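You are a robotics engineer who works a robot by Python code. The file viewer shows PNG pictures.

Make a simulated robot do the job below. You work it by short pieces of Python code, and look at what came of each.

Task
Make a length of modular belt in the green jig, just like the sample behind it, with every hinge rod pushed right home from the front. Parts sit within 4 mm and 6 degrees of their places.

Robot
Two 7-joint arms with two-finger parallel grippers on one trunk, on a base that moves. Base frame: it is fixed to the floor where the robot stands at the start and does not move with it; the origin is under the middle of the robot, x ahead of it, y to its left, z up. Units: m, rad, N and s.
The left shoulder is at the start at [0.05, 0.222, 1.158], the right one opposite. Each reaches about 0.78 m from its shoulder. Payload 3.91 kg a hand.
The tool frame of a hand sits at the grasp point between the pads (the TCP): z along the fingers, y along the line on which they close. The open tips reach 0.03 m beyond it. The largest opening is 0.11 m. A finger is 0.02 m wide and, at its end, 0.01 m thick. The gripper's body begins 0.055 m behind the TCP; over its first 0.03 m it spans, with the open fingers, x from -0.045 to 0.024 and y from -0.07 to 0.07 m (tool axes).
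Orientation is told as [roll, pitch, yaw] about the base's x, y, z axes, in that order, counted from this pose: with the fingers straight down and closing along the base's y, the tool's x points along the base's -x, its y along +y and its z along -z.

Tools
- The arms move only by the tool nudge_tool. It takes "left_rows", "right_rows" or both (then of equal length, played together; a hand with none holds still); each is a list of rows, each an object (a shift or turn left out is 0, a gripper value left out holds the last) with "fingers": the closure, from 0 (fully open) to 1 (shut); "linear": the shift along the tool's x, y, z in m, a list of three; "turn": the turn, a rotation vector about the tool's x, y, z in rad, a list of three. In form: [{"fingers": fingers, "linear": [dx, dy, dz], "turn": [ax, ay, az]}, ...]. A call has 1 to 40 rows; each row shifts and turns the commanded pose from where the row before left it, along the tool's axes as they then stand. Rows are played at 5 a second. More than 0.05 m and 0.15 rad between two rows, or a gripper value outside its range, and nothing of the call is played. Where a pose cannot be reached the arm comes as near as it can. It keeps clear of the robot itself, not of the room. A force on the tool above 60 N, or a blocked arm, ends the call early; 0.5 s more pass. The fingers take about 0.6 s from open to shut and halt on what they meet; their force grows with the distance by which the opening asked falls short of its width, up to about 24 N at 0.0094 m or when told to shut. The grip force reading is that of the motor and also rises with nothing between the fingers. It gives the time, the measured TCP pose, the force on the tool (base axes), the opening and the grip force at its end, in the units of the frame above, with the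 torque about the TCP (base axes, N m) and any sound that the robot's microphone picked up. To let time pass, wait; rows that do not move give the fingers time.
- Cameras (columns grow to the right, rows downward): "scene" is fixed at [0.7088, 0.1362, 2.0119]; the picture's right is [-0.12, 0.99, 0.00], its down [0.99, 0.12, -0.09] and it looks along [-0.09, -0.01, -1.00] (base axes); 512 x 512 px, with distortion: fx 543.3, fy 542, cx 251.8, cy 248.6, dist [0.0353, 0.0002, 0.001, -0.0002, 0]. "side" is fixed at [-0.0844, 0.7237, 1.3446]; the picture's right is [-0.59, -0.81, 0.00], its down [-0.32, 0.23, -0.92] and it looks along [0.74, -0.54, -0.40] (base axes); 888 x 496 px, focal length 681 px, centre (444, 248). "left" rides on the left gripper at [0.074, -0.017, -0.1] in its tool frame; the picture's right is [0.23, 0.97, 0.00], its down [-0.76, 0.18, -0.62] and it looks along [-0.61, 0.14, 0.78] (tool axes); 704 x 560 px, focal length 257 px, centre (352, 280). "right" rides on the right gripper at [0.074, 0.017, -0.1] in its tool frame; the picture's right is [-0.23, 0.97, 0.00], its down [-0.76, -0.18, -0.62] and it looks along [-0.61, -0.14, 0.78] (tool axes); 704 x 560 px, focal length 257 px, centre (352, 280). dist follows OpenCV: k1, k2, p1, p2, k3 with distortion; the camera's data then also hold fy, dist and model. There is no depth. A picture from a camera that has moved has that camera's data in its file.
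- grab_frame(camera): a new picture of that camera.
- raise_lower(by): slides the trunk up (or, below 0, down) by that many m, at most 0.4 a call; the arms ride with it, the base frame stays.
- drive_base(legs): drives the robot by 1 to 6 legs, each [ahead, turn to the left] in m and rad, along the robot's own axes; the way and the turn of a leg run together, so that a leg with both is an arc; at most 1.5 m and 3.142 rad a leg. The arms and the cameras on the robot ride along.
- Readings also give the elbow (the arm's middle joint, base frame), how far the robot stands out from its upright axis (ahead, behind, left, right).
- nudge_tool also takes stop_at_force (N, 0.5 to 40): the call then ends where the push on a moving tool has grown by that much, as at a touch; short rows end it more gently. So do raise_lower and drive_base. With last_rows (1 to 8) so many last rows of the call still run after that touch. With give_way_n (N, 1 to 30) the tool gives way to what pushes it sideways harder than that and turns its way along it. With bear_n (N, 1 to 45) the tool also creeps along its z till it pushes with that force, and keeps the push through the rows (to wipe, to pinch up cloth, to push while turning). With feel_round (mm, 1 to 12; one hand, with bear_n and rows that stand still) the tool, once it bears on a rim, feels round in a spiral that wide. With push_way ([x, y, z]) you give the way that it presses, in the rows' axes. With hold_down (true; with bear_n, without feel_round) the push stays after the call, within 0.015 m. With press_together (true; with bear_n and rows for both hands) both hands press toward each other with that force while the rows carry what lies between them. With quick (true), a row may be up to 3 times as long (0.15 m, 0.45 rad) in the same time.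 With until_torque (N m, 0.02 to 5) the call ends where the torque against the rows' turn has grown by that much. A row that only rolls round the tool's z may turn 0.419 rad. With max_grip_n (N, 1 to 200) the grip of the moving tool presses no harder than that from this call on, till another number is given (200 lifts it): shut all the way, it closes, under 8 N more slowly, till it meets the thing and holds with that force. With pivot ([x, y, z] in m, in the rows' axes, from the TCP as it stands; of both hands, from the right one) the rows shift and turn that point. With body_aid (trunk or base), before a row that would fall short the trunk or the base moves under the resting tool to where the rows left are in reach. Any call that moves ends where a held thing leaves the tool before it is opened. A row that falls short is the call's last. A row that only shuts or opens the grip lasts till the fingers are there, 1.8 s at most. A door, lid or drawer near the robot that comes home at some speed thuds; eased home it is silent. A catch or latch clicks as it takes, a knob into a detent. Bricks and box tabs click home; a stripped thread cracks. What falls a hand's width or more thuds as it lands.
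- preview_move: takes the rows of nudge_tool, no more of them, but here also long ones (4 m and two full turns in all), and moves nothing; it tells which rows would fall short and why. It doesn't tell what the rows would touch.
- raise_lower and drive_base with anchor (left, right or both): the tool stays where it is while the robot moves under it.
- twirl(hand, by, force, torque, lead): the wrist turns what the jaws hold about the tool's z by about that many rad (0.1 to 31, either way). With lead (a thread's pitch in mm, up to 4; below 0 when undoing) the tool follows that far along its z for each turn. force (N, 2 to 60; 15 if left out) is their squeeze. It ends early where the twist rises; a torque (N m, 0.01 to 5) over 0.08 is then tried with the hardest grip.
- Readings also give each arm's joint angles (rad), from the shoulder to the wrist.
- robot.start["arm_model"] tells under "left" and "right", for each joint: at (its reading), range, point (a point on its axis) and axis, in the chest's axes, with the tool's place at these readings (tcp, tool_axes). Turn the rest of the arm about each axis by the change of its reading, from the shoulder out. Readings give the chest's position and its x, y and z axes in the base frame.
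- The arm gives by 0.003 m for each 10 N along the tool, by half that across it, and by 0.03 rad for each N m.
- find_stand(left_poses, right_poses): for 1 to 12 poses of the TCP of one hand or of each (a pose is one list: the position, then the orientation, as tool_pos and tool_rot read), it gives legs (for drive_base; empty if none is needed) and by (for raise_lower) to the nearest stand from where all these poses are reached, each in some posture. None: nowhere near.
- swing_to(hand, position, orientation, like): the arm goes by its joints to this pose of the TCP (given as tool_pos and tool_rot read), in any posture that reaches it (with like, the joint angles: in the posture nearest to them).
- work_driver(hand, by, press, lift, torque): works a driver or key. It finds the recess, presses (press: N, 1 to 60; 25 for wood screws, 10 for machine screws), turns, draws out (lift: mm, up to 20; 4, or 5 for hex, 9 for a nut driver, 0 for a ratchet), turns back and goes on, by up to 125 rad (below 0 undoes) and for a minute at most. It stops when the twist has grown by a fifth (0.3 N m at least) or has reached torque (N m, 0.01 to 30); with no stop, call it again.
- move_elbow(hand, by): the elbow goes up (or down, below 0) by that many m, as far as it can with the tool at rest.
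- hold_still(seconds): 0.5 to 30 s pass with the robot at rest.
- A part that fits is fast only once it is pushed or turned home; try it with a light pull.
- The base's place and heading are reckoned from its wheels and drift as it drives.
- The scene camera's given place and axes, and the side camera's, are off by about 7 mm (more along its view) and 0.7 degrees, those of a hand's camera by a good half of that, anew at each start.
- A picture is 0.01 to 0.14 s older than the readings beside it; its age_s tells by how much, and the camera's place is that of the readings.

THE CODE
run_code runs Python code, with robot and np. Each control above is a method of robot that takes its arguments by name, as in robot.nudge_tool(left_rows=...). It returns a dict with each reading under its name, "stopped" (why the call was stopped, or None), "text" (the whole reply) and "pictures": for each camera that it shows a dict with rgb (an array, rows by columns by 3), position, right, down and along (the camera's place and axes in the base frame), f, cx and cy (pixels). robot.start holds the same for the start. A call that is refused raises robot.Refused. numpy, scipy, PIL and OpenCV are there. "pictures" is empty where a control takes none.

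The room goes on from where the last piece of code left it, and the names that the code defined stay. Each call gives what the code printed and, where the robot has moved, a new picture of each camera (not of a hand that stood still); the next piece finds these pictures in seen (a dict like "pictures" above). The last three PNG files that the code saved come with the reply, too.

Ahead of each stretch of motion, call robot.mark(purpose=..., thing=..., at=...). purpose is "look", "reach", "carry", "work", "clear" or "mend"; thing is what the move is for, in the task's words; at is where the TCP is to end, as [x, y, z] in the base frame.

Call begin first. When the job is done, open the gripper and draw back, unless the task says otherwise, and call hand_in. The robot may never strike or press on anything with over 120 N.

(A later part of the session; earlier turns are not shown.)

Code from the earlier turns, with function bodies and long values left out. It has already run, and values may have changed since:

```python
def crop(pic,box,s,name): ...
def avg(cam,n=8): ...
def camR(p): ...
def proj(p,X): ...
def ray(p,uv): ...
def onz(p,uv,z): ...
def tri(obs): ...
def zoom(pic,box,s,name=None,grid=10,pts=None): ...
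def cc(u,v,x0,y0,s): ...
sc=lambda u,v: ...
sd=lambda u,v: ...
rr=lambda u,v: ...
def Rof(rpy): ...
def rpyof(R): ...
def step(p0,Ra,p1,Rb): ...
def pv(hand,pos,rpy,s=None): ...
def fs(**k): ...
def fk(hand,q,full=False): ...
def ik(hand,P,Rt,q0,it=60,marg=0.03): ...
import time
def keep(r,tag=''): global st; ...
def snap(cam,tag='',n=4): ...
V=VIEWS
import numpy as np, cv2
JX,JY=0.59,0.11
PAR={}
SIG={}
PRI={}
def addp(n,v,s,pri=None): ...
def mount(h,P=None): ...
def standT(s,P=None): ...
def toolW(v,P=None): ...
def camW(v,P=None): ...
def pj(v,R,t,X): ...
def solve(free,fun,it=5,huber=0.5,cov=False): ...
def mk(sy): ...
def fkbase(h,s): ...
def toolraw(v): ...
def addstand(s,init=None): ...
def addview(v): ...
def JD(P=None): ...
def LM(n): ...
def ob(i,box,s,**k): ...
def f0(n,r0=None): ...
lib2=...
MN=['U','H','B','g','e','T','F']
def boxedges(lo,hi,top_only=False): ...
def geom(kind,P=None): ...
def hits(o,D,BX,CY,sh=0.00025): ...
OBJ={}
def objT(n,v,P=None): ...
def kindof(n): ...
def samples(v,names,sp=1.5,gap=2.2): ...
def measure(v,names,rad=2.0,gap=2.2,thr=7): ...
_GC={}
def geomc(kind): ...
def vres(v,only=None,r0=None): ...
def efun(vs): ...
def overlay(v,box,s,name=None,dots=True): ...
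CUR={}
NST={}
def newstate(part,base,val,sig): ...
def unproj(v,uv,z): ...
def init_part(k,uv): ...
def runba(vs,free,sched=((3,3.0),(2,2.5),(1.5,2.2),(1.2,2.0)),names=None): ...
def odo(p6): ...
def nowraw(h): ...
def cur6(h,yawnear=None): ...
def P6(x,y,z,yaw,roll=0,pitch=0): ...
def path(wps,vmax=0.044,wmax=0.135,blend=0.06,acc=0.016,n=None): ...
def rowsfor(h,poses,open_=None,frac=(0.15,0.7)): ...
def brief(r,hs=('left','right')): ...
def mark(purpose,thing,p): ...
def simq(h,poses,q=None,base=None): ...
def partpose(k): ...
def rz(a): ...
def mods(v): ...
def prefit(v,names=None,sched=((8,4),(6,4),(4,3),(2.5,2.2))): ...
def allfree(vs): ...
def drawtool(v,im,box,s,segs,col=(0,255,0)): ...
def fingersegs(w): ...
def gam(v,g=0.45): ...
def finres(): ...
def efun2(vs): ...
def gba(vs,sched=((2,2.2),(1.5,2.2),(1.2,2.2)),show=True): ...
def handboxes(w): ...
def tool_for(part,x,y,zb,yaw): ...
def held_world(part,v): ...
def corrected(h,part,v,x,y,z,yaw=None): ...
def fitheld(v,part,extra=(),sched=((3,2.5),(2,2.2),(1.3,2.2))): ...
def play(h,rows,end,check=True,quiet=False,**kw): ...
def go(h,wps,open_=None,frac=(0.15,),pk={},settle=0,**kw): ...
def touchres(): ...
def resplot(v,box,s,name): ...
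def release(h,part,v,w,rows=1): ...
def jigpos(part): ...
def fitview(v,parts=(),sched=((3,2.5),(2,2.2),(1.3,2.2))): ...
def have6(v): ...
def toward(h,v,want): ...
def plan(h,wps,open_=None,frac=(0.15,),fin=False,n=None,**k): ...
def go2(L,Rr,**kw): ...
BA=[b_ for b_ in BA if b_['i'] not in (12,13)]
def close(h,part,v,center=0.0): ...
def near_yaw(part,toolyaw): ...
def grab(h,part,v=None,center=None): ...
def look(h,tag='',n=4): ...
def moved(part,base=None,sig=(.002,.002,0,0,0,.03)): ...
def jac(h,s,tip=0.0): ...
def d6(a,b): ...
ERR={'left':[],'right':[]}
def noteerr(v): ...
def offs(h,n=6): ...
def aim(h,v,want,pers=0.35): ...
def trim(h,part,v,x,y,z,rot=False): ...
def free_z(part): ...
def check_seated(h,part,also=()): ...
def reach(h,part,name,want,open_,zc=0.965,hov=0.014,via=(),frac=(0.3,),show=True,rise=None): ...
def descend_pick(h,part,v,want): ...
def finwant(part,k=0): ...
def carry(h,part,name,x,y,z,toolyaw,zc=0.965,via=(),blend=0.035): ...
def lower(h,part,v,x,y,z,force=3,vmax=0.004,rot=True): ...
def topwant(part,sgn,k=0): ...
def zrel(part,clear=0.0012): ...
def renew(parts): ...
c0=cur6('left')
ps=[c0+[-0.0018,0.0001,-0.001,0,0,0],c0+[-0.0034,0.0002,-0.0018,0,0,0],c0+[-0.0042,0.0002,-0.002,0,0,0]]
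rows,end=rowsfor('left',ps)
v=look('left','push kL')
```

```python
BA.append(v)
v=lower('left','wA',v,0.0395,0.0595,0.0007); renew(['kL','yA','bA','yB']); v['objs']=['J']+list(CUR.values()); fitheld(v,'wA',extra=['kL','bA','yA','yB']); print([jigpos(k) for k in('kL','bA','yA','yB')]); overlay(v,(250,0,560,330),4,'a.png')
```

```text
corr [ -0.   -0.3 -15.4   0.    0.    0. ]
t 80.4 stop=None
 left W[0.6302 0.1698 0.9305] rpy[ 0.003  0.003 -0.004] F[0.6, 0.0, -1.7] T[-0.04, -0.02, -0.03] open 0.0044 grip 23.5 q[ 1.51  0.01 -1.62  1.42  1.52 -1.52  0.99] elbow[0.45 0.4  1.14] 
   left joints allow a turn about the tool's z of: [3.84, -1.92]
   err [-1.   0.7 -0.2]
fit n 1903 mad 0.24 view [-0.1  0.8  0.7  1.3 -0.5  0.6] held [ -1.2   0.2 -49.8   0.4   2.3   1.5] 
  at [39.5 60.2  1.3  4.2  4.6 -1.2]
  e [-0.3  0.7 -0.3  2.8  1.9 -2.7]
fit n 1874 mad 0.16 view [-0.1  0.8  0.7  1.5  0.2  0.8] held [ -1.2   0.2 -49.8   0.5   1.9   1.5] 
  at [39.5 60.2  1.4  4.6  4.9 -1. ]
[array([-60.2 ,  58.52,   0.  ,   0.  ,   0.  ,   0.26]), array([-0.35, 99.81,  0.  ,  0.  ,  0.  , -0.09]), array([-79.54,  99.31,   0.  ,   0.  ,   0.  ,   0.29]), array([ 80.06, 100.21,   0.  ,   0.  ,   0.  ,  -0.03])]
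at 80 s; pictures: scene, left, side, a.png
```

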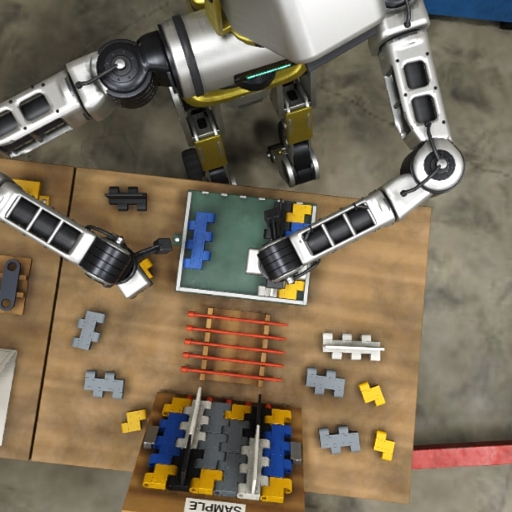

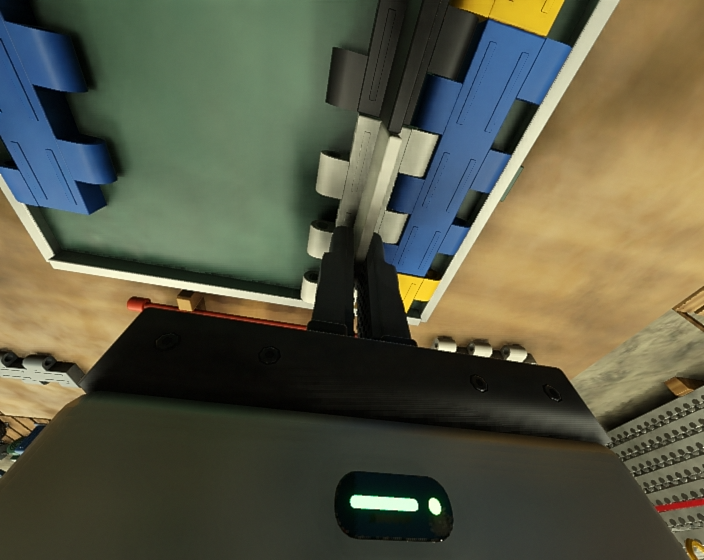

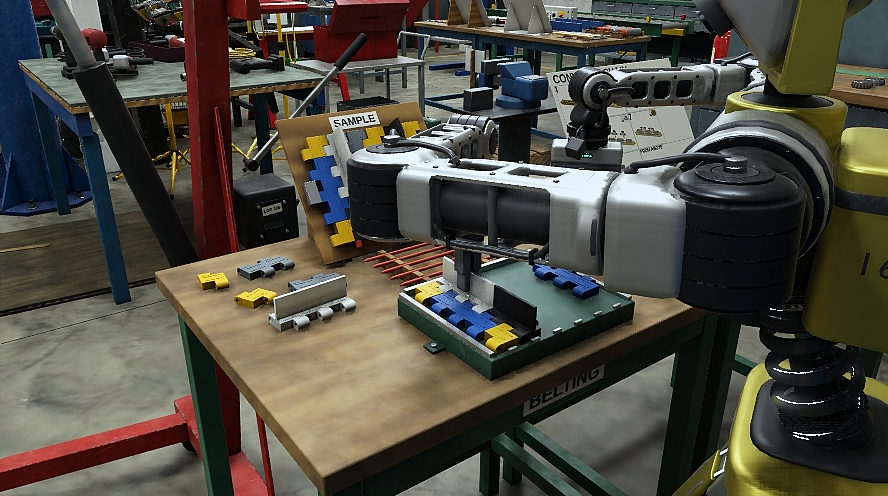

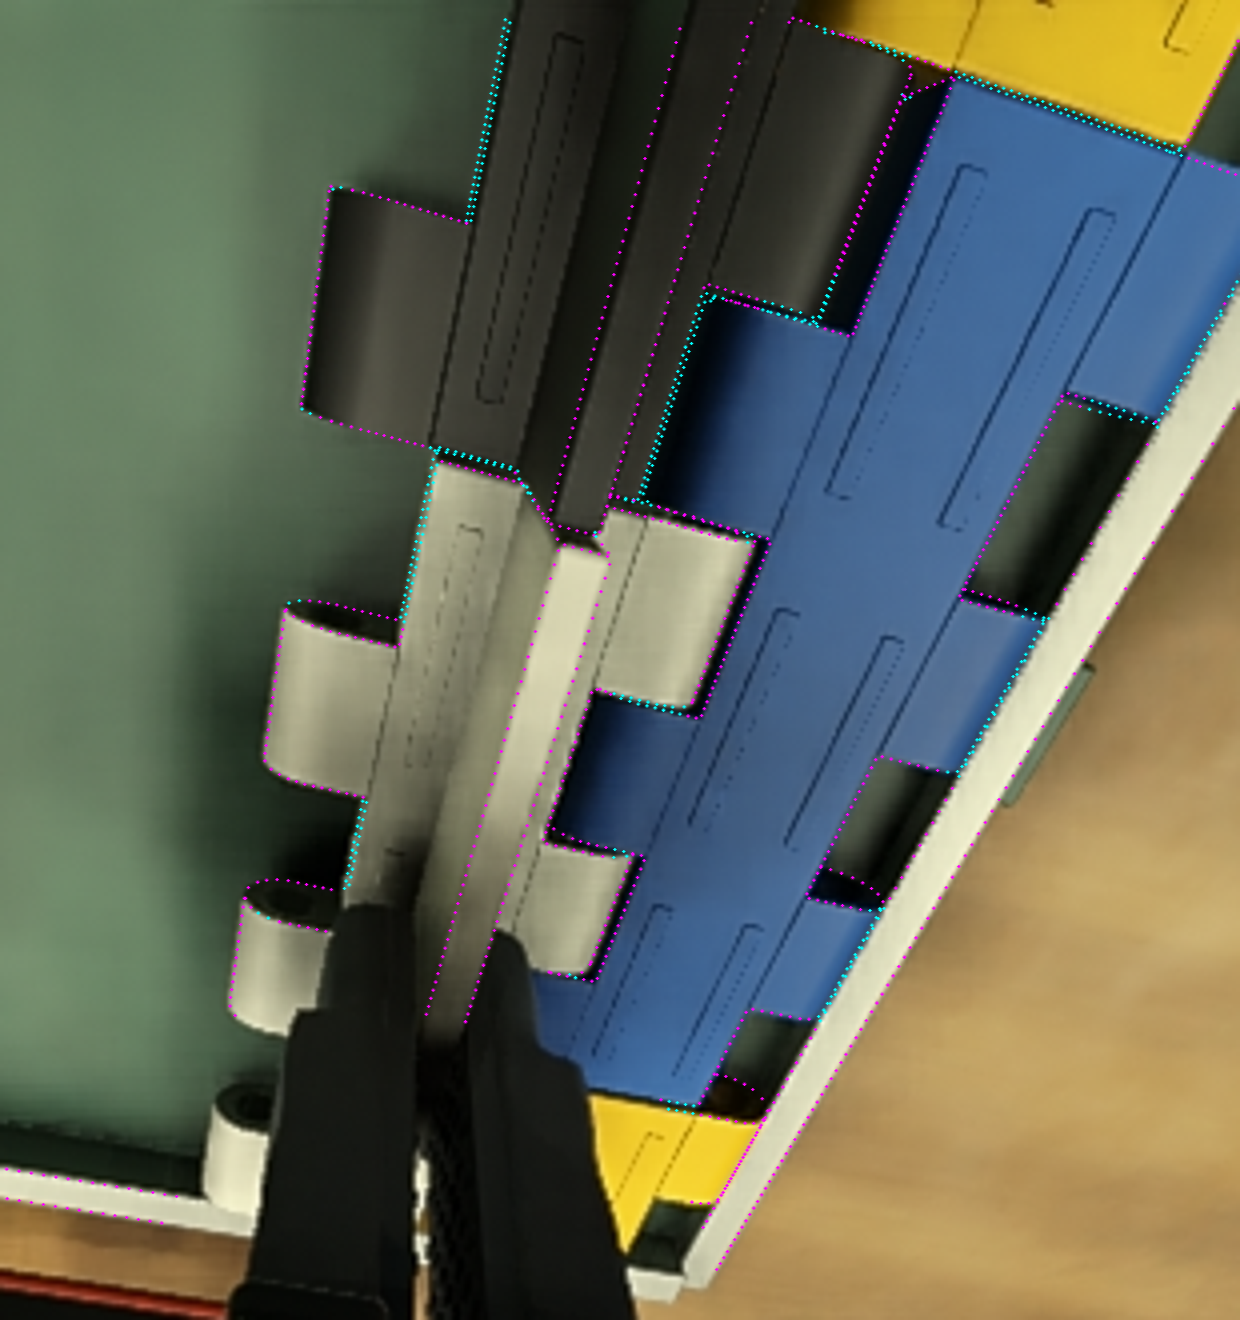

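```python
BA.append(v)
mark('clear','white flight module',P6(0.56,0.37,0.99,0))
release('left','wA',v,0.018)
v=check_seated('left','wA',['kL','bA']); BA.append(v)
c0=cur6('left'); up=c0.copy(); up[2]=1.0
want=topwant('yE',-1); hv=want.copy(); hv[2]+=0.014
mark('reach','yellow module',want)
r=go2(dict(wps=[up,P6(0.56,0.37,1.0,0)],blend=0.03,open_=0.051,frac=(0.5,)),dict(wps=[hv],fin=True))
v=look('right','hover yE'); prefit(v,sched=((5,3),(3,2.5))); fitview(v,['yE']); print('  e',(noteerr(v)*1000).round(1)); overlay(v,(0,0,704,400),1.6,'a.png')
```

```text
t 81.0 stop=None
 left W[0.6301 0.1697 0.9305] rpy[ 0.002  0.003 -0.004] F[0.5, 0.6, -0.3] T[-0.02, 0.04, 0.04] open 0.0186 grip 0.1 q[ 1.51  0.01 -1.62  1.42  1.52 -1.52  0.99] elbow[0.45 0.4  1.14] 
   left joints allow a turn about the tool's z of: [3.84, -1.92]
fit n 1882 mad 0.19 view [-0.1  0.8  0.3  2.3 -0.2  0.3]
   wA [39.51 60.2   0.    0.    0.   -0.07] sd [0.04 0.03 0.   0.   0.   0.68] n 426
fit n 1828 mad 0.16 view [-0.1  0.8  0.3  2.3  0.   0.4]
   wA [38.99 60.05  1.06  0.09  0.47  0.01] sd [0.09 0.06 0.17 1.   2.15 0.84] n 403
NOT FLAT?
t 83.3 stop=None
 left W[0.5569 0.3694 0.9989] rpy[ 0.004 -0.    -0.004] F[0.4, -0.3, -0.7] T[0.01, 0.04, -0.02] open 0.0514 grip 0.1 q[ 1.6   0.67 -1.51  1.84  1.62 -1.65  0.74] elbow[0.32 0.56 1.16]
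 right W[ 0.6684 -0.1025  0.9022] rpy[ 0.002  0.001 -0.83 ] F[0.6, 0.6, 0.0] T[0.0, 0.0, 0.01] open 0.0510 grip 0.0 q[ 1.31  1.44 -1.53  2.16 -1.72  1.4  -1.16] elbow[ 0.53 -0.35  1.14] 
   left joints allow a turn about the tool's z of: [3.665, -2.269] right joints allow a turn about the tool's z of: [4.014, -1.745]
fit n 985 mad 0.24 view [-0.4  0.2 -0.4  0.5 -0.6  0.2]
   yE [  78.75 -213.35    0.      0.      0.     42.89] sd [0.05 0.06 0.   0.   0.   2.15] n 259
  e [-0.8  0.3 -0.2  3.  -1.  -3.9]
at 83 s; pictures: scene, right, left, side, a.png
```

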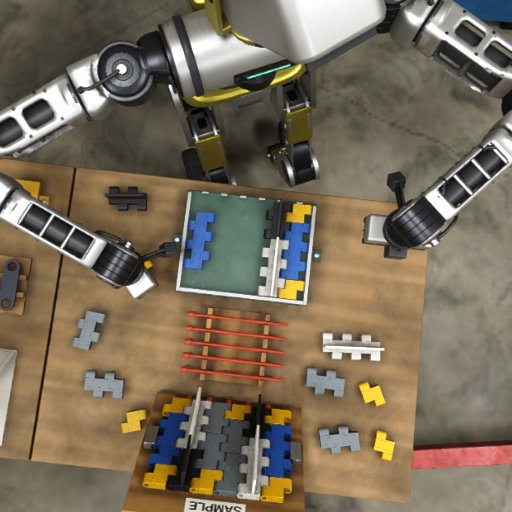

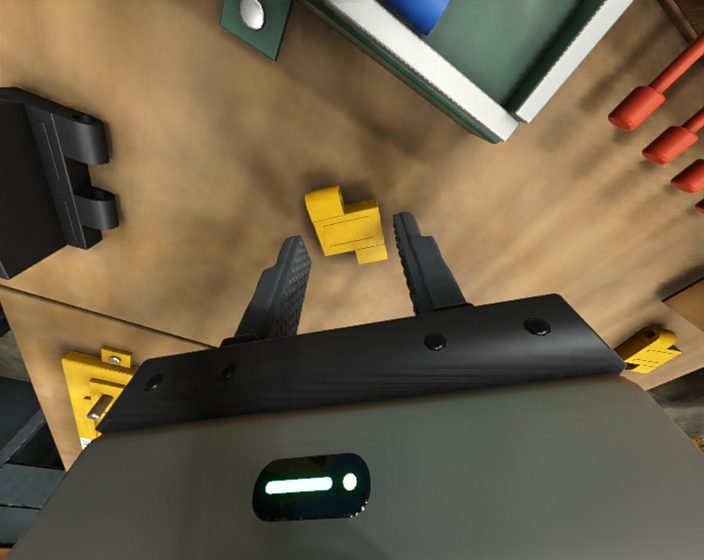

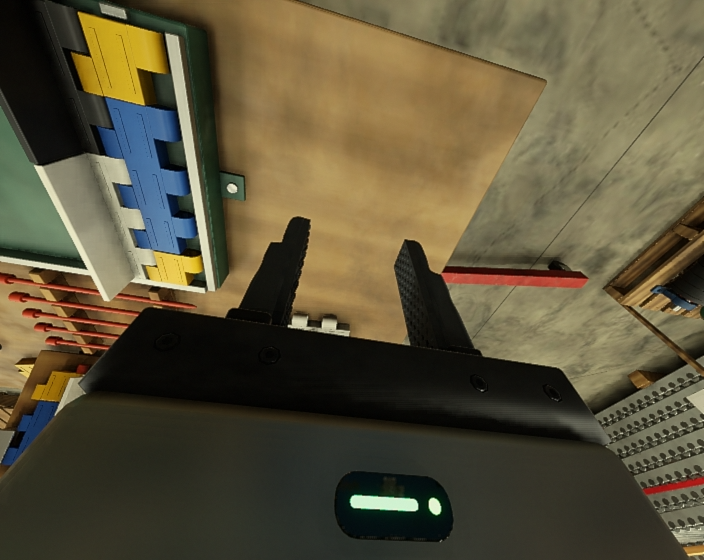

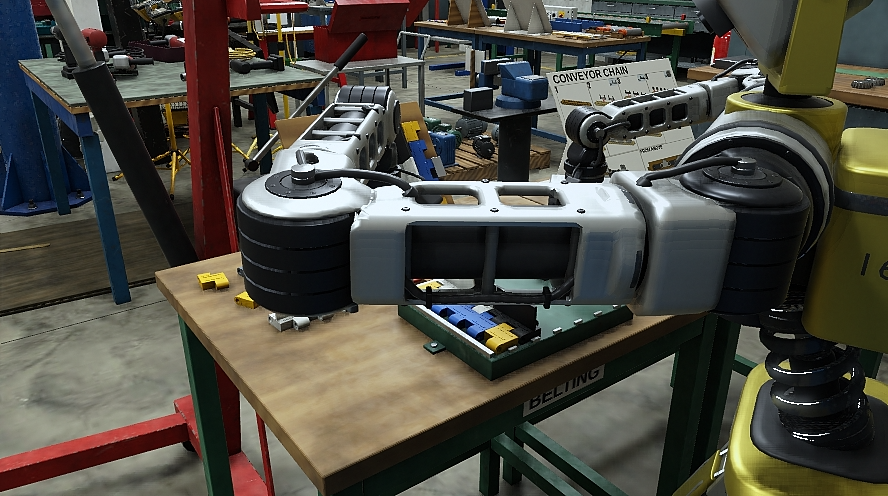

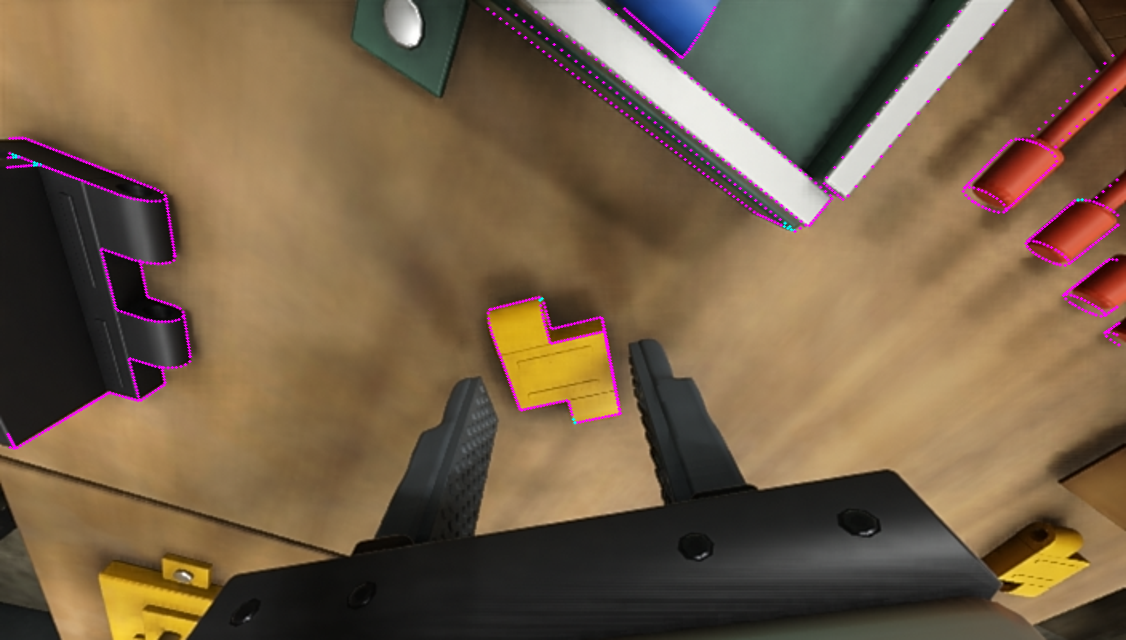

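```python
vr=v
PAR[CUR['wA']][2:5]=0; SIG[CUR['wA']][2:5]=0
vl=look('left','aside'); prefit(vl,sched=((4,3),(2.5,2.2))); BA+=[vr,vl]
# the hinge offset of the modules gets its own number
MN.append('p')
for D_,x in((PAR,0.02),(PRI,0.02),(SIG,0.0005)): D_['mod']=np.r_[D_['mod'],x]
GS=lib2[lib2.index('def geom'):lib2.index('def hits')].replace("(j['pb'],j['pw'],zf))","(j['pb'],j['pw'],zf-j['pv']))").replace("    elif kind=='r':","        for s in(1,-1): e((-j['pf'],s*j['pw'],j['zt']),(j['pb'],s*j['pw'],j['zt']))\n    elif kind=='r':").replace("U,H,B,g,en,T,F=P['mod']; r=H/2; p=j['P']/2","U,H,B,g,en,T,F,p=P['mod']; r=H/2")
exec(GS); _GC.clear()
print([(b_['i'],b_['tag']) for b_ in BA])
drop={'down row1','low yA 2','hover slot yA','at yA','hover kL','low kL','hover bA again'}
BA=[b_ for b_ in BA if b_['tag'] not in drop]
t=time.time(); SD=gba(BA,sched=((1.5,2.2),(1.2,2.2))); print(time.time()-t)
for k in('bA','yA','yB','kL','wA','bB'): print(k,jigpos(k))
for k in('bA','yA','kL','wA'):
    n=CUR[k]; old=PAR[n].copy(); free_z(k); fitview(vl,[k],sched=((1.5,2.2),(1.3,2.2))); PAR[n][:]=old; SIG[n][2:5]=0
overlay(vl,(0,0,300,320),4,'a.png')
```

```text
[(0, 'start'), (1, 'start'), (2, 'start'), (3, 'start'), (6, 'drive1'), (7, 'drive1'), (8, 'hover bB'), (9, 'at bB'), (10, 'hover row6'), (11, 'down row6'), (16, 'released bB'), (18, 'hover bA again'), (20, 'hover bA'), (21, 'at bA'), (22, 'hover row1'), (23, 'down row1'), (24, 'released bA'), (25, 'hover yA'), (26, 'wait yE'), (27, 'at yA'), (28, 'hover slot yA'), (29, 'low yA'), (30, 'low yA 2'), (35, 'released yA'), (36, 'hover kL'), (37, 'at kL'), (38, 'hover slot kL'), (39, 'low kL'), (41, 'released kL'), (44, 'hover slot yB'), (47, 'released yB'), (48, 'hover wA'), (50, 'hover slot wA'), (51, 'push kL'), (52, 'low wA'), (53,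 'released wA'), (54, 'hover yE'), (55, 'aside')]
n 49742 mad 0.172
cam_scene [ 2.62 -9.47  0.37 10.07  7.2   9.61] [1.8 1.5 0.7 1.5 1.2 0.3]
cam_side [20.31  5.63 -4.06  5.26 11.67  1.95] [0.5 0.4 0.5 0.2 0.3 0.2]
cam_left [ 0.05 -1.17  3.36 -3.89 -4.28  0.74] [0.2 0.2 0.2 0.3 0.5 0.5]
cam_right [-2.39  1.01  1.1   1.79  2.17  3.88] [0.2 0.2 0.2 0.4 0.5 0.6]
jig [878.88 848.82  40.09 128.43 100.68   7.46   6.14  11.26   3.96   4.6    6.62 137.67 105.65 110.26 148.     8.     0.81] [0.3 0.3 0.  0.1 0.1 0.  0.  0.  0.  0.  0.  0.1 0.1 0.1 5.  3.  0. ]
mod [40.08 13.34 12.29  0.79  1.18  4.54 34.89 20.27] [0. 0. 0. 0. 0. 0. 0. 0.]
stand0 [  6.61  -9.9    0.15  -0.2    0.2  -14.66] [0.5 0.5 0.3 0.4 0.5 1. ]
stand1 [  7.6   -6.92  -0.15   0.51  -0.48 -10.25] [0.1 0.1 0.3 0.3 0.3 0.6]
view53 [-0.13  0.96  0.08  0.27 -0.14  0.25] [0.1 0.1 0.1 0.4 0.5 0.3]
view54 [-0.38  0.13 -0.3   0.55 -1.27  0.16] [0.2 0.2 0.2 0.7 0.6 0.4]
view55 [ 0.29 -0.25  0.44 -0.78 -0.07 -0.32] [0.2 0.2 0.2 0.6 0.6 0.5]
fin [ 0.69  9.79 30.26] [0.2 0.1 0.3]
30.179387092590332
bA [-0.43 99.99  0.    0.    0.   -0.11]
yA [-79.52  99.35   0.     0.     0.     0.37]
yB [ 79.9  100.15   0.     0.     0.     0.02]
kL [-60.2   58.96   0.     0.     0.     0.09]
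wA [39.47 60.45  0.    0.    0.   -0.1 ]
bB [   0.22 -100.04    0.      0.      0.      0.03]
fit n 1797 mad 0.15 view [ 0.3 -0.3  0.4 -1.  -0.2 -0.3]
   bA [ -0.81 100.15   0.53   0.05   0.19  -0.19] sd [0.18 0.21 0.28 3.47 3.46 2.43] n 344
fit n 1806 mad 0.16 view [ 0.3 -0.2  0.4 -1.1  0.3 -0.4]
   yA [-79.55  99.31   0.14  -0.52  -0.05   0.24] sd [0.13 0.39 0.52 5.16 5.95 2.83] n 207
fit n 1764 mad 0.17 view [ 0.2 -0.5  0.1 -0.5 -1.5  0.2]
   kL [-59.79  59.26  -0.24   0.16  -0.54   0.34] sd [ 0.39  0.36  0.53  5.65 11.05 10.03] n 186
fit n 1790 mad 0.19 view [ 0.4 -0.2  0.4 -0.9  0.  -0.5]
   wA [38.15 61.59  1.91 -0.92  0.5  -0.6 ] sd [0.4  0.39 0.55 5.87 3.07 3.18] n 335
at 83 s; pictures: a.png
```

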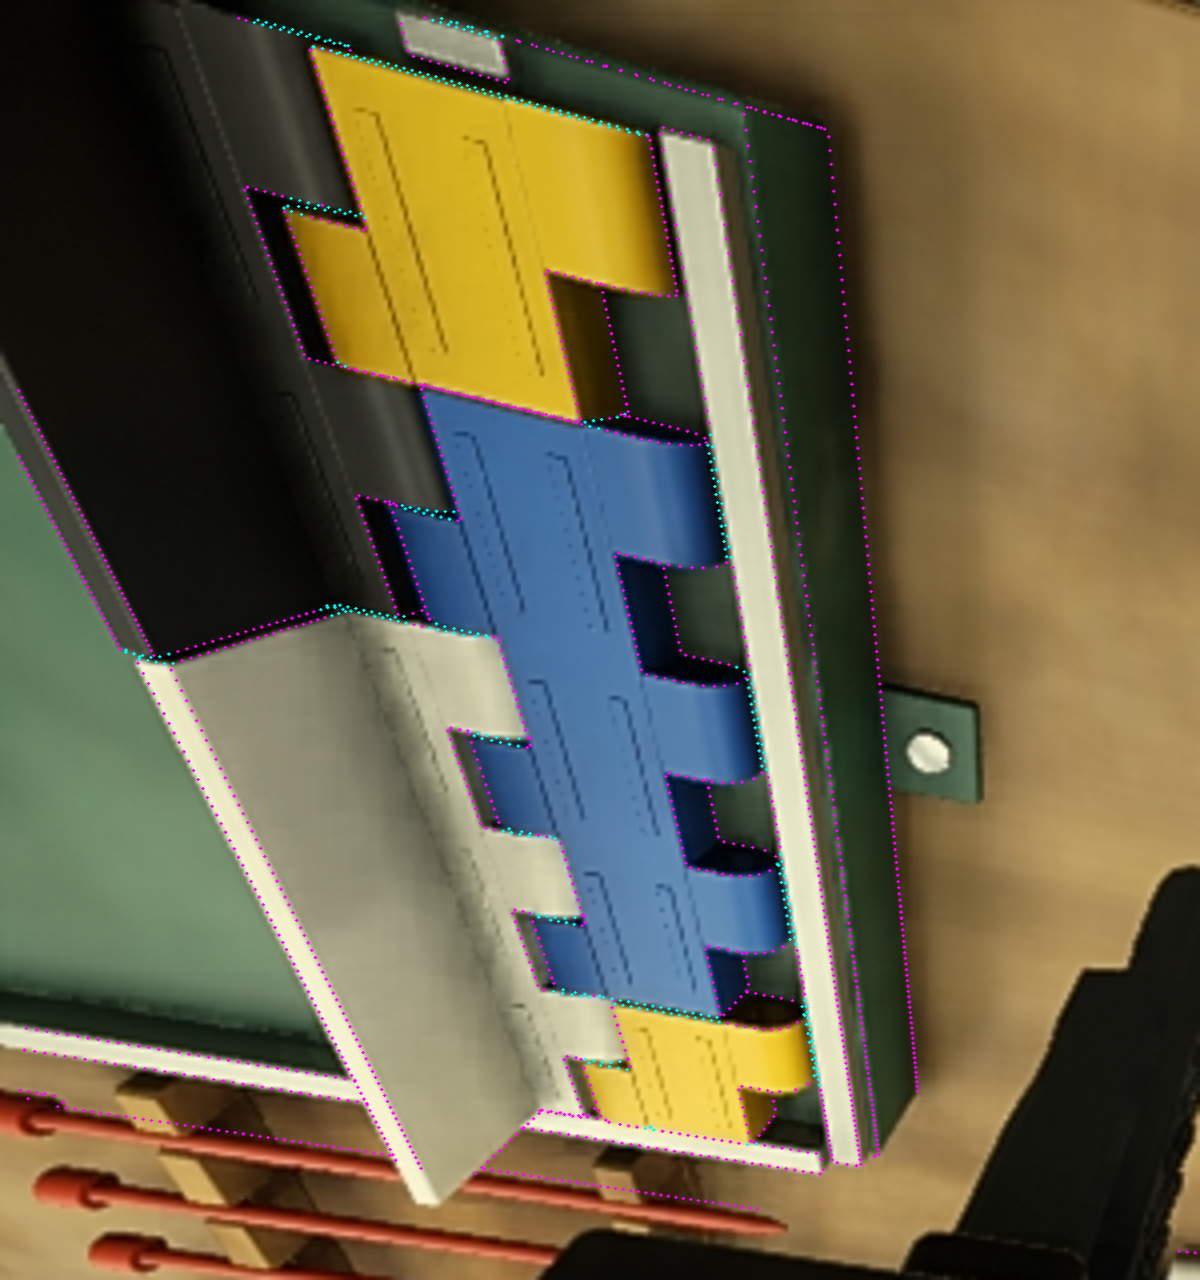

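```python
zt=JD()['zt']; zf=JD()['zf']; Hm=PAR['mod'][1]
TIPC=have6(V[29])[2]-0.03-zf; print('tip height at touch',TIPC)
def zrel(part,clear=0.0012): return TIPC+clear+0.03+PAR[CUR[part]][2]
for h in ERR: ERR[h]=[(i,d6(V[i]['cmd'],have6(V[i]))) for i,e in ERR[h]]
v=vr; fitview(v,['yE'],sched=((1.5,2.2),))
v=descend_pick('right','yE',v,topwant('yE',-1))
close('right','yE',v)
v=carry('right','yE','yellow module',-0.0801,0.0192,0.0165,-np.pi/2,zc=0.965); overlay(v,(150,0,560,340),3.2,'a.png')
```

```text
tip height at touch 0.014860447523345588
fit n 992 mad 0.24 view [-0.3  0.2 -0.4  0.9 -0.5  0.5]
   yE [  78.87 -213.47    0.      0.      0.     42.96] sd [0.05 0.06 0.   0.   0.   2.1 ] n 256
corr [  0.8  -0.2 -14.4  -1.6  -0.8   8.4]
t 84.4 stop=None
 right W[ 0.6689 -0.1026  0.8872] rpy[ 0.005  0.002 -0.82 ] F[0.8, 0.0, -0.4] T[0.0, 0.01, 0.02] open 0.0510 grip 0.0 q[ 1.27  1.43 -1.55  2.14 -1.75  1.36 -1.16] elbow[ 0.54 -0.34  1.14] 
   right joints allow a turn about the tool's z of: [4.014, -1.745]
   err [-0.8  1.1 -0.9]
fit n 945 mad 0.24 view [-0.2 -0.3  0.6  0.2  0.5 -0.3]
   yE [  78.83 -213.5     0.      0.      0.     43.04] sd [0.05 0.06 0.   0.   0.   1.93] n 278
tool-want [ 0.4  0.4 -0.7  4.1  2.3  0.6] e [-0.4  0.6 -0.8  6.2 -1.7 -3. ]
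t 85.0 stop=None
 right W[ 0.6684 -0.102   0.8873] rpy[ 0.005  0.002 -0.82 ] F[-0.1, 0.0, 0.1] T[-0.01, 0.01, -0.01] open 0.0379 grip 23.9 q[ 1.27  1.43 -1.55  2.14 -1.76  1.36 -1.16] elbow[ 0.53 -0.35  1.14] 
   right joints allow a turn about the tool's z of: [4.014, -1.745]
held [   0.1    0.   -38.5   -2.3    4.1 1570.8]
t 88.3 stop=None
 right W[0.5087 0.1291 0.9338] rpy[ 0.003  0.008 -1.576] F[1.1, -0.7, -0.3] T[0.01, 0.04, 0.03] open 0.0379 grip 23.9 q[ 1.39  0.51 -1.54  2.28 -1.74  1.62  0.61] elbow[ 0.65 -0.11  1.11] 
   right joints allow a turn about the tool's z of: [2.443, -3.665]
   err [-1.6  0.2 -0.4]
fit n 1944 mad 0.23 view [-0.   0.1 -0.1 -0.3  0.6  2.9] held [  -0.     0.1  -38.1   -4.6    3.2 1570.5] 
  at [-81.5  19.1  17.1   3.    0.3  -2.2]
  e [-2.  -0.1 -0.2  5.2  1.2 -1.9]
at 88 s; pictures: scene, right, side, a.png
```

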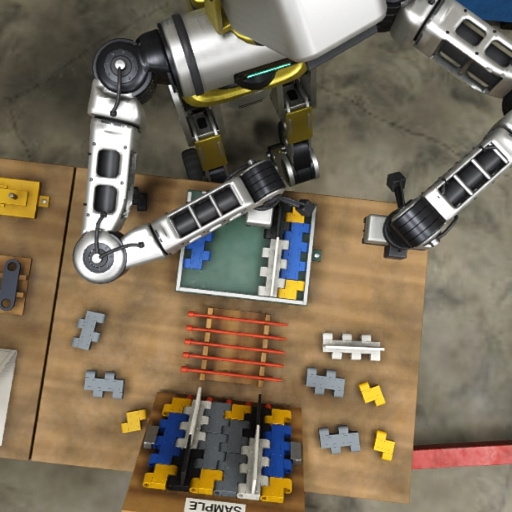

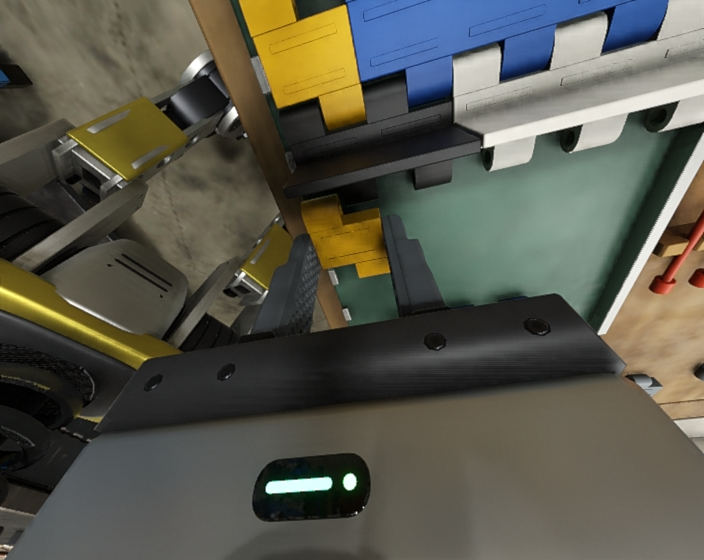

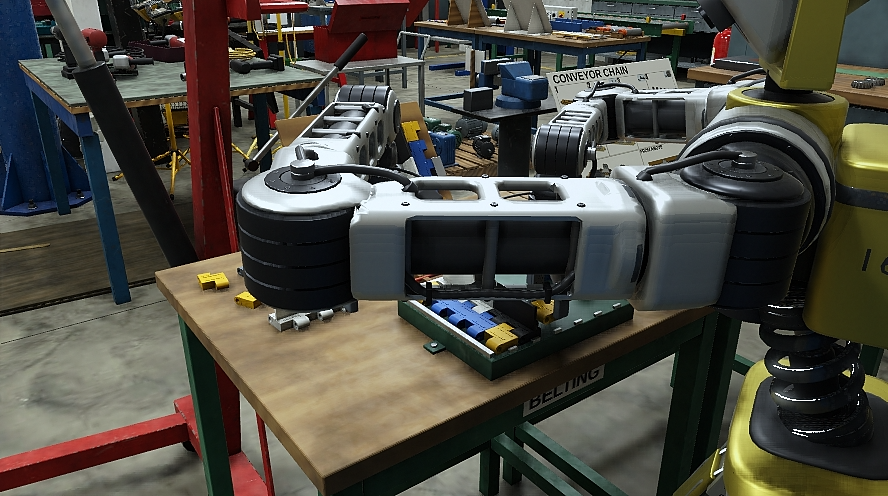

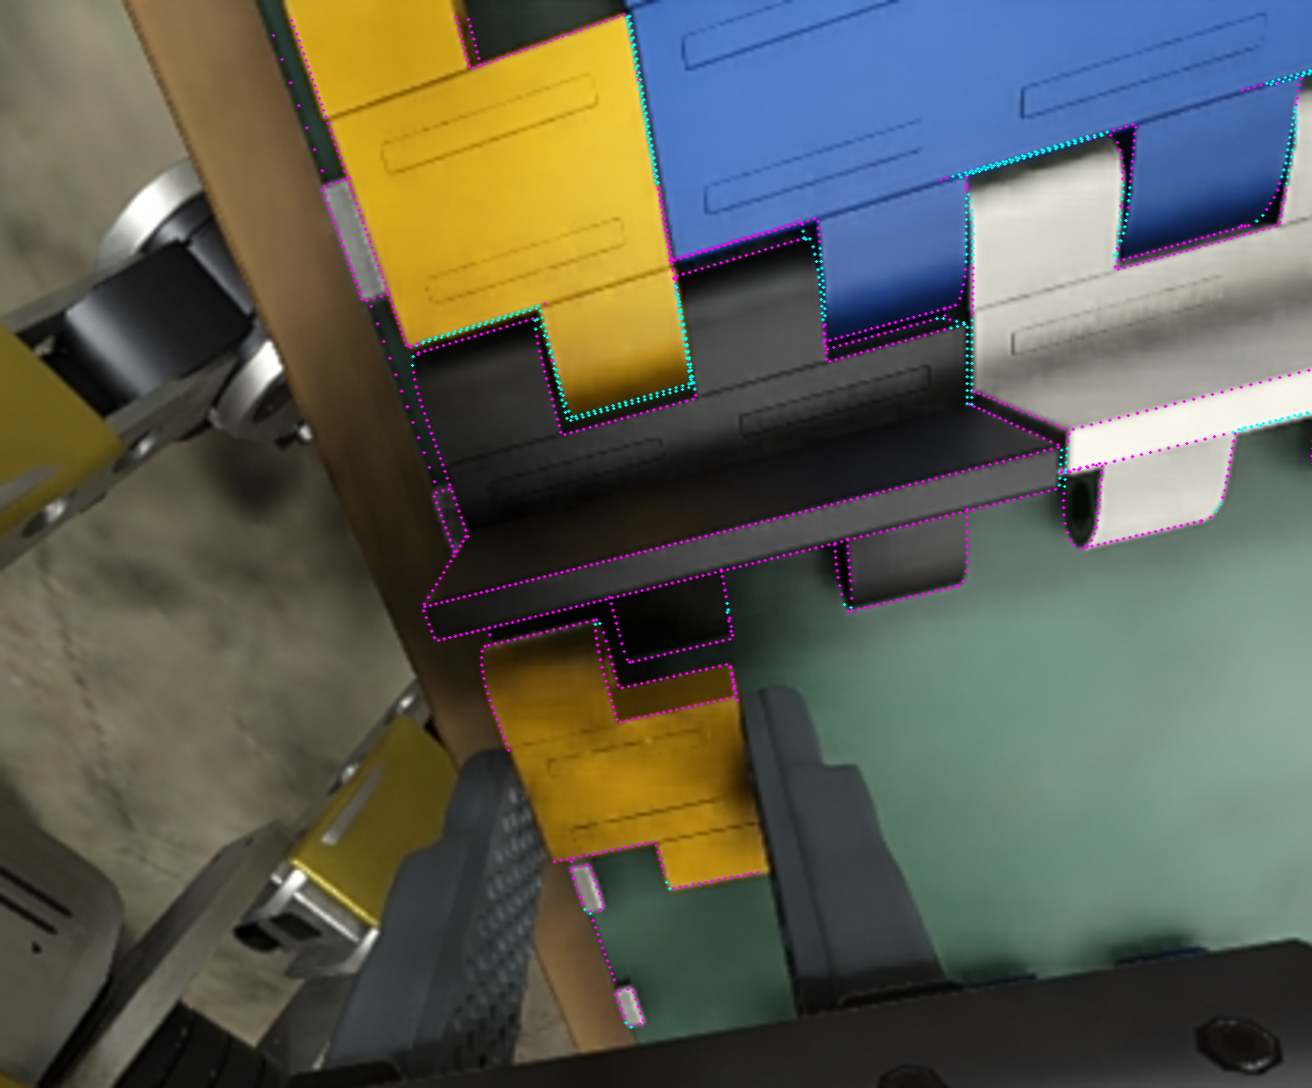

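```python
BA.append(v)
def refit(v,held,parts):
    renew(parts); v['objs']=['J']+[n for p,n in CUR.items() if OBJ[n]['base']!='h' or OBJ[n]['hand']==v['cam']]
    fitheld(v,held,extra=parts,sched=((2,2.2),(1.3,2.2))); print({k:jigpos(k)[[0,1,5]].tolist() for k in parts})
v=lower('right','yE',v,-0.0802,0.0200,0.0008); refit(v,'yE',['kL','yA','bA','wA'])
```

```text
corr [  0.7   0.7 -16.2   0.    0.    0. ]
t 89.5 stop=stopped in row 4 (right hand): the force on the tool changed by as much as was asked; the commanded pose now lies on the row's line, as far along as the tool got
 right W[0.5109 0.1302 0.9306] rpy[ 0.003  0.008 -1.576] F[0.4, 0.1, 0.3] T[0.05, -0.01, 0.0] open 0.0379 grip 23.7 q[ 1.38  0.51 -1.55  2.26 -1.75  1.62  0.61] elbow[ 0.65 -0.11  1.11] 
   right joints allow a turn about the tool's z of: [2.443, -3.491] stopped in row 4 (right hand): the force on the tool changed by as much as was asked; the commanded pose now lies on the row's line, as far along as the tool got
   err [-0.1  0.7 -0. ]
fit n 2033 mad 0.22 view [-0.   0.4 -0.6 -1.4  1.1  1.8] held [   0.1    0.1  -38.2   -4.1    3.6 1573.7] 
  at [-79.2  20.4  13.4   2.    1.3  -0.4]
fit n 1949 mad 0.18 view [ 0.4  0.2 -0.8 -0.6  1.2 -0.3] held [   0.1    0.1  -38.2   -4.1    3.7 1573.9] 
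  at [-78.8  20.2  13.3   2.9   1.4  -2.3]
{'kL': [-59.67, 58.79, -0.2], 'yA': [-79.01, 99.11, 0.41], 'bA': [0.1, 99.62, -0.07], 'wA': [39.82, 59.98, -0.24]}
at 89 s; pictures: scene, right, side
```

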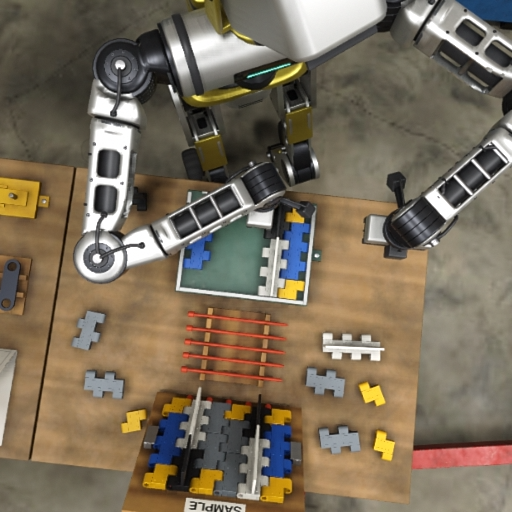

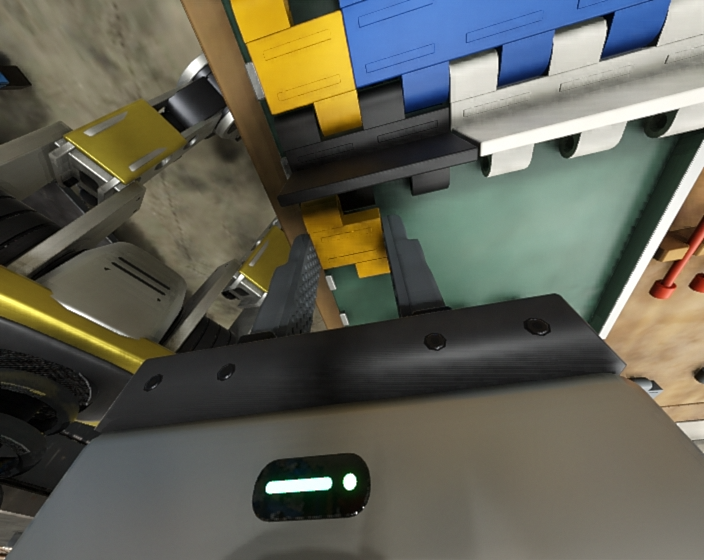

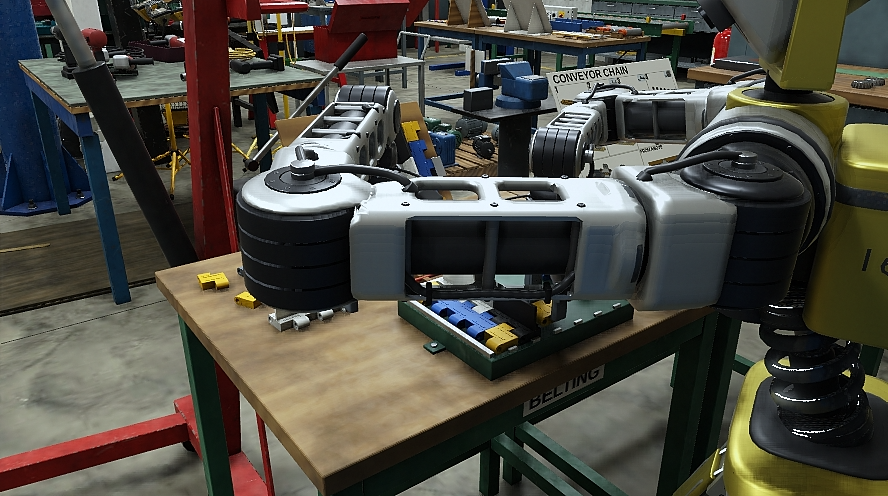

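```python
SLOW={'left':[],'right':[]}
for h in ERR:
    for i,e in ERR[h]:
        if not V[i]['tag'].startswith('hover'): SLOW[h].append((i,e))
SLOW['right']=[(0,np.array([-0.0004,0,-0.0003,0,0,0]))]*2+SLOW['right']
def noteerr(v):
    e=d6(v['cmd'],have6(v)); ERR[v['cam']].append((v['i'],e))
    if not v['tag'].startswith('hover'): SLOW[v['cam']].append((v['i'],e))
    return e
def offs(h,n=7): return np.mean([e for i,e in SLOW[h][-n:]],0)
def aim(h,v,want,pers=None):
    if pers is None: pers=0.1 if v['tag'].startswith('hover') else 0.5
    e=d6(v['cmd'],have6(v)); t=toward(h,v,want); t[:3]+=(1-pers)*(e[:3]-offs(h)[:3]); return t
# undo the re-estimate of the untouched neighbours
for k in('kL','yA','bA','wA'): CUR[k]='o_%s_%d'%(k,NST[k]-1)
v['objs']=['J']+list(CUR.values()); fitheld(v,'yE')
def reenter(h,part,v,dx,dy,z,force=3):
    c0=cur6(h); dz=z-held_world(part,v)[2]+(d6(v['cmd'],have6(v))[2]-offs(h)[2]); n=max(1,int(np.ceil((-dz-0.0008)/0.004)))
    ps=[c0+[dx,dy,0.0003,0,0,0],c0+[dx,dy,-0.0008,0,0,0]]+[c0+[dx,dy,-0.0008+(dz+0.0008)*(i+1)/n,0,0,0] for i in range(n)]
    rows,end=rowsfor(h,ps); r=play(h,rows,end,stop_at_force=force)
    v=look(h,'low '+part); fitheld(v,part)
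    if not r['stopped']: print('  e',(noteerr(v)*1000).round(1))
    return v
v=reenter('right','yE',v,-0.001,-0.0004,0.0008)
```

```text
fit n 2038 mad 0.22 view [-0.   0.4 -0.7 -1.4  1.1  1.8] held [   0.1    0.1  -38.2   -4.2    3.6 1573.6] 
  at [-79.2  20.4  13.4   2.    1.2  -0.5]
t 90.7 stop=stopped in row 4 (right hand): the force on the tool changed by as much as was asked; the commanded pose now lies on the row's line, as far along as the tool got
 right W[0.5107 0.1302 0.9304] rpy[ 0.003  0.008 -1.576] F[1.7, -1.0, 1.1] T[-0.01, 0.03, -0.01] open 0.0379 grip 24.2 q[ 1.38  0.52 -1.55  2.27 -1.75  1.62  0.6 ] elbow[ 0.65 -0.11  1.11] 
   right joints allow a turn about the tool's z of: [2.443, -3.665] stopped in row 4 (right hand): the force on the tool changed by as much as was asked; the commanded pose now lies on the row's line, as far along as the tool got
   err [ 0.7  1.1 -0. ]
fit n 1981 mad 0.21 view [-0.2 -0.  -0.  -0.5  1.1  2.7] held [   0.1    0.1  -38.2   -4.1    3.5 1573.2] 
  at [-78.9  19.5  13.4   2.9   1.   -0.2]
at 91 s; pictures: scene, side
```

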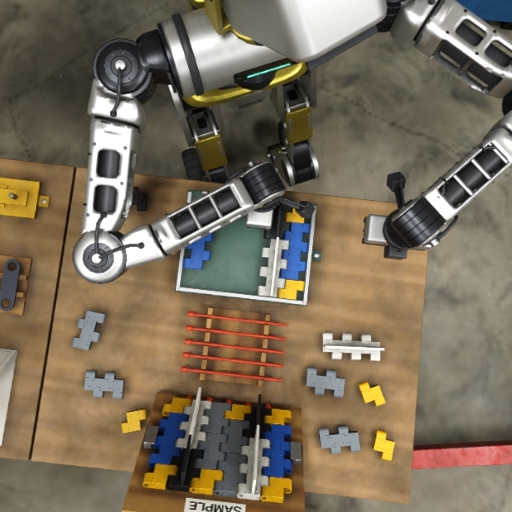

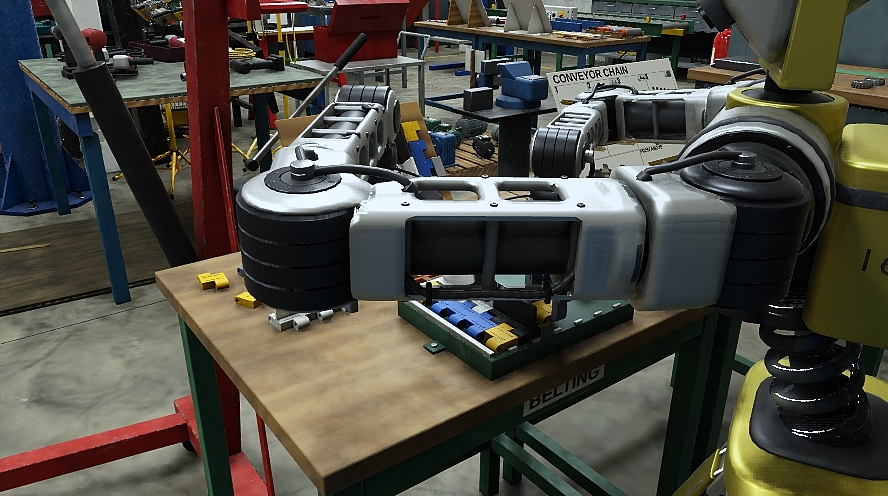

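```python
def cmd_for(h,part,v,x,y,z):
    """commanded pose (same orientation) that on average puts the held part at x,y,z"""
    t=cur6(h); e=d6(v['cmd'],have6(v)); t[:3]=v['cmd'][:3]+e[:3]-offs(h)[:3]+np.array([x,y,z])-held_world(part,v)[:3]; return t
def through(h,part,v,pts,force=3,extra=()):
    ps=[cmd_for(h,part,v,*(np.array(p)/1000)) for p in pts]; print('first step',((ps[0]-cur6(h))[:3]*1000).round(1))
    rows,end=rowsfor(h,ps); r=play(h,rows,end,stop_at_force=force)
    v=look(h,'low '+part); fitheld(v,part)
    if not r['stopped']: print('  e',(noteerr(v)*1000).round(1))
    return v
v=through('right','yE',v,[(-81.6,19.4,14.3),(-81.6,19.4,12),(-81.4,19.6,9),(-80.2,19.9,7.5),(-80.1,20.1,4),(-80.1,20.1,0.9)])
```

```text
first step [-1.4 -0.1  1.4]
t 92.3 stop=stopped in row 5 (right hand): the force on the tool changed by as much as was asked; the commanded pose now lies on the row's line, as far along as the tool got
 right W[0.5094 0.1294 0.9269] rpy[ 0.003  0.008 -1.576] F[-0.4, -0.3, -0.3] T[-0.01, 0.02, 0.01] open 0.0379 grip 24.3 q[ 1.37  0.51 -1.56  2.26 -1.77  1.61  0.61] elbow[ 0.65 -0.11  1.11] 
   right joints allow a turn about the tool's z of: [2.443, -3.665] stopped in row 5 (right hand): the force on the tool changed by as much as was asked; the commanded pose now lies on the row's line, as far along as the tool got
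   err [-0.5 -0.1 -0. ]
fit n 1751 mad 0.27 view [-0.1  0.5 -0.9 -0.2  2.   3. ] held [   0.2    0.2  -38.3   -4.9    3.4 1570.4] 
  at [-80.2  19.8   8.8   2.6   1.9  -2. ]
at 92 s; pictures: scene, right, side
```

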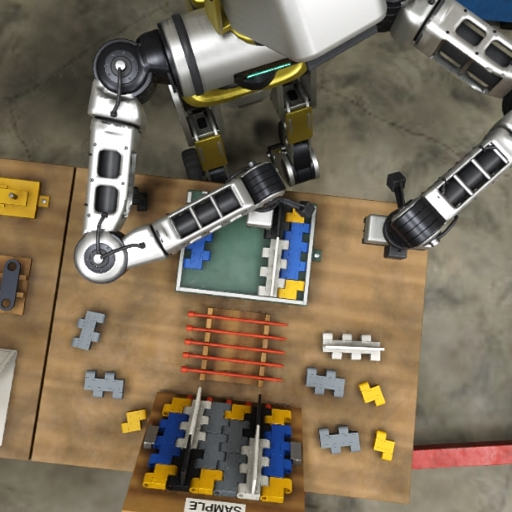

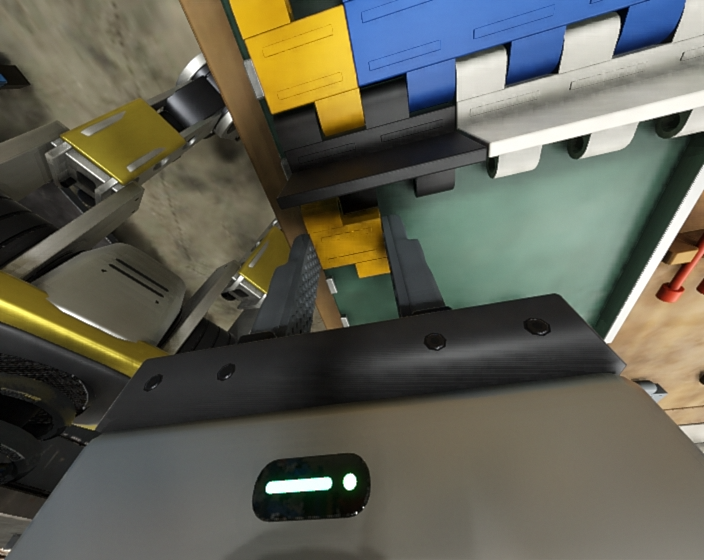

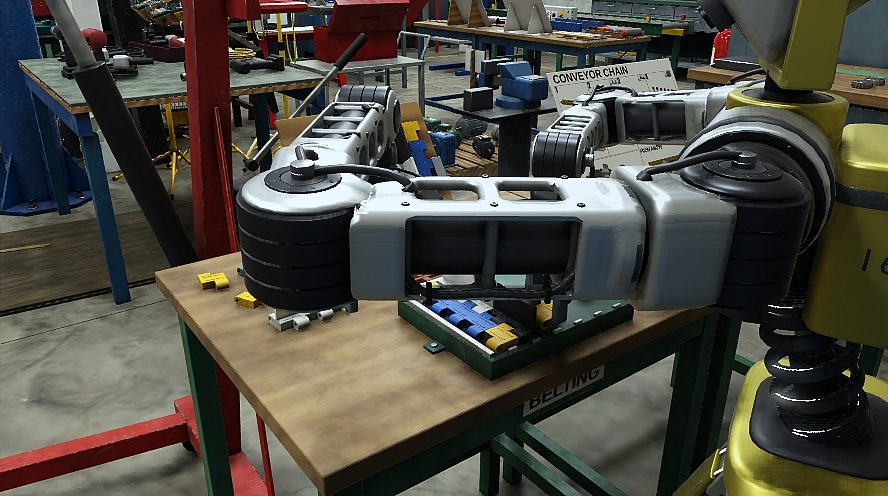

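```python
refit(v,'yE',['kL','yA'])
hw_=held_world('yE',v)*1000
v=through('right','yE',v,[(-80.2,19.7,7),(-80.2,19.8,4),(-80.2,20.0,0.9)],force=6)
refit(v,'yE',['kL','yA']); overlay(v,(220,0,520,330),4,'a.png')
```

```text
fit n 1860 mad 0.21 view [-0.2  0.7 -1.1 -1.7  1.   1.7] held [   0.2    0.1  -38.3   -4.7    3.7 1571.9] 
  at [-80.2  19.9   8.7   1.4   1.1  -1.8]
{'kL': [-60.03, 59.26, -0.03], 'yA': [-79.56, 99.32, 0.48]}
first step [ 0.1  0.1 -2.3]
t 93.4 stop=stopped in row 3 (right hand): the force on the tool changed by as much as was asked; the commanded pose now lies on the row's line, as far along as the tool got
 right W[0.5094 0.1293 0.9268] rpy[ 0.003  0.008 -1.576] F[-0.6, -0.2, 0.9] T[-0.03, -0.03, 0.0] open 0.0379 grip 24.2 q[ 1.37  0.51 -1.56  2.26 -1.77  1.61  0.61] elbow[ 0.65 -0.11  1.11] 
   right joints allow a turn about the tool's z of: [2.443, -3.665] stopped in row 3 (right hand): the force on the tool changed by as much as was asked; the commanded pose now lies on the row's line, as far along as the tool got
   err [-0.6 -0.  -0. ]
fit n 1843 mad 0.21 view [-0.2  0.7 -1.  -1.5  0.8  1.7] held [   0.2    0.1  -38.3   -4.8    3.7 1571.4] 
  at [-80.2  19.8   8.6   1.4   0.9  -2.3]
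fit n 1848 mad 0.22 view [-0.1  0.7 -1.1 -1.8  0.7  1.6] held [   0.2    0.1  -38.3   -4.7    3.8 1571.9] 
  at [-80.2  19.8   8.5   1.2   0.9  -1.9]
{'kL': [-59.97, 59.3, -0.06], 'yA': [-79.52, 99.3, 0.51]}
at 93 s; pictures: scene, side, a.png
```

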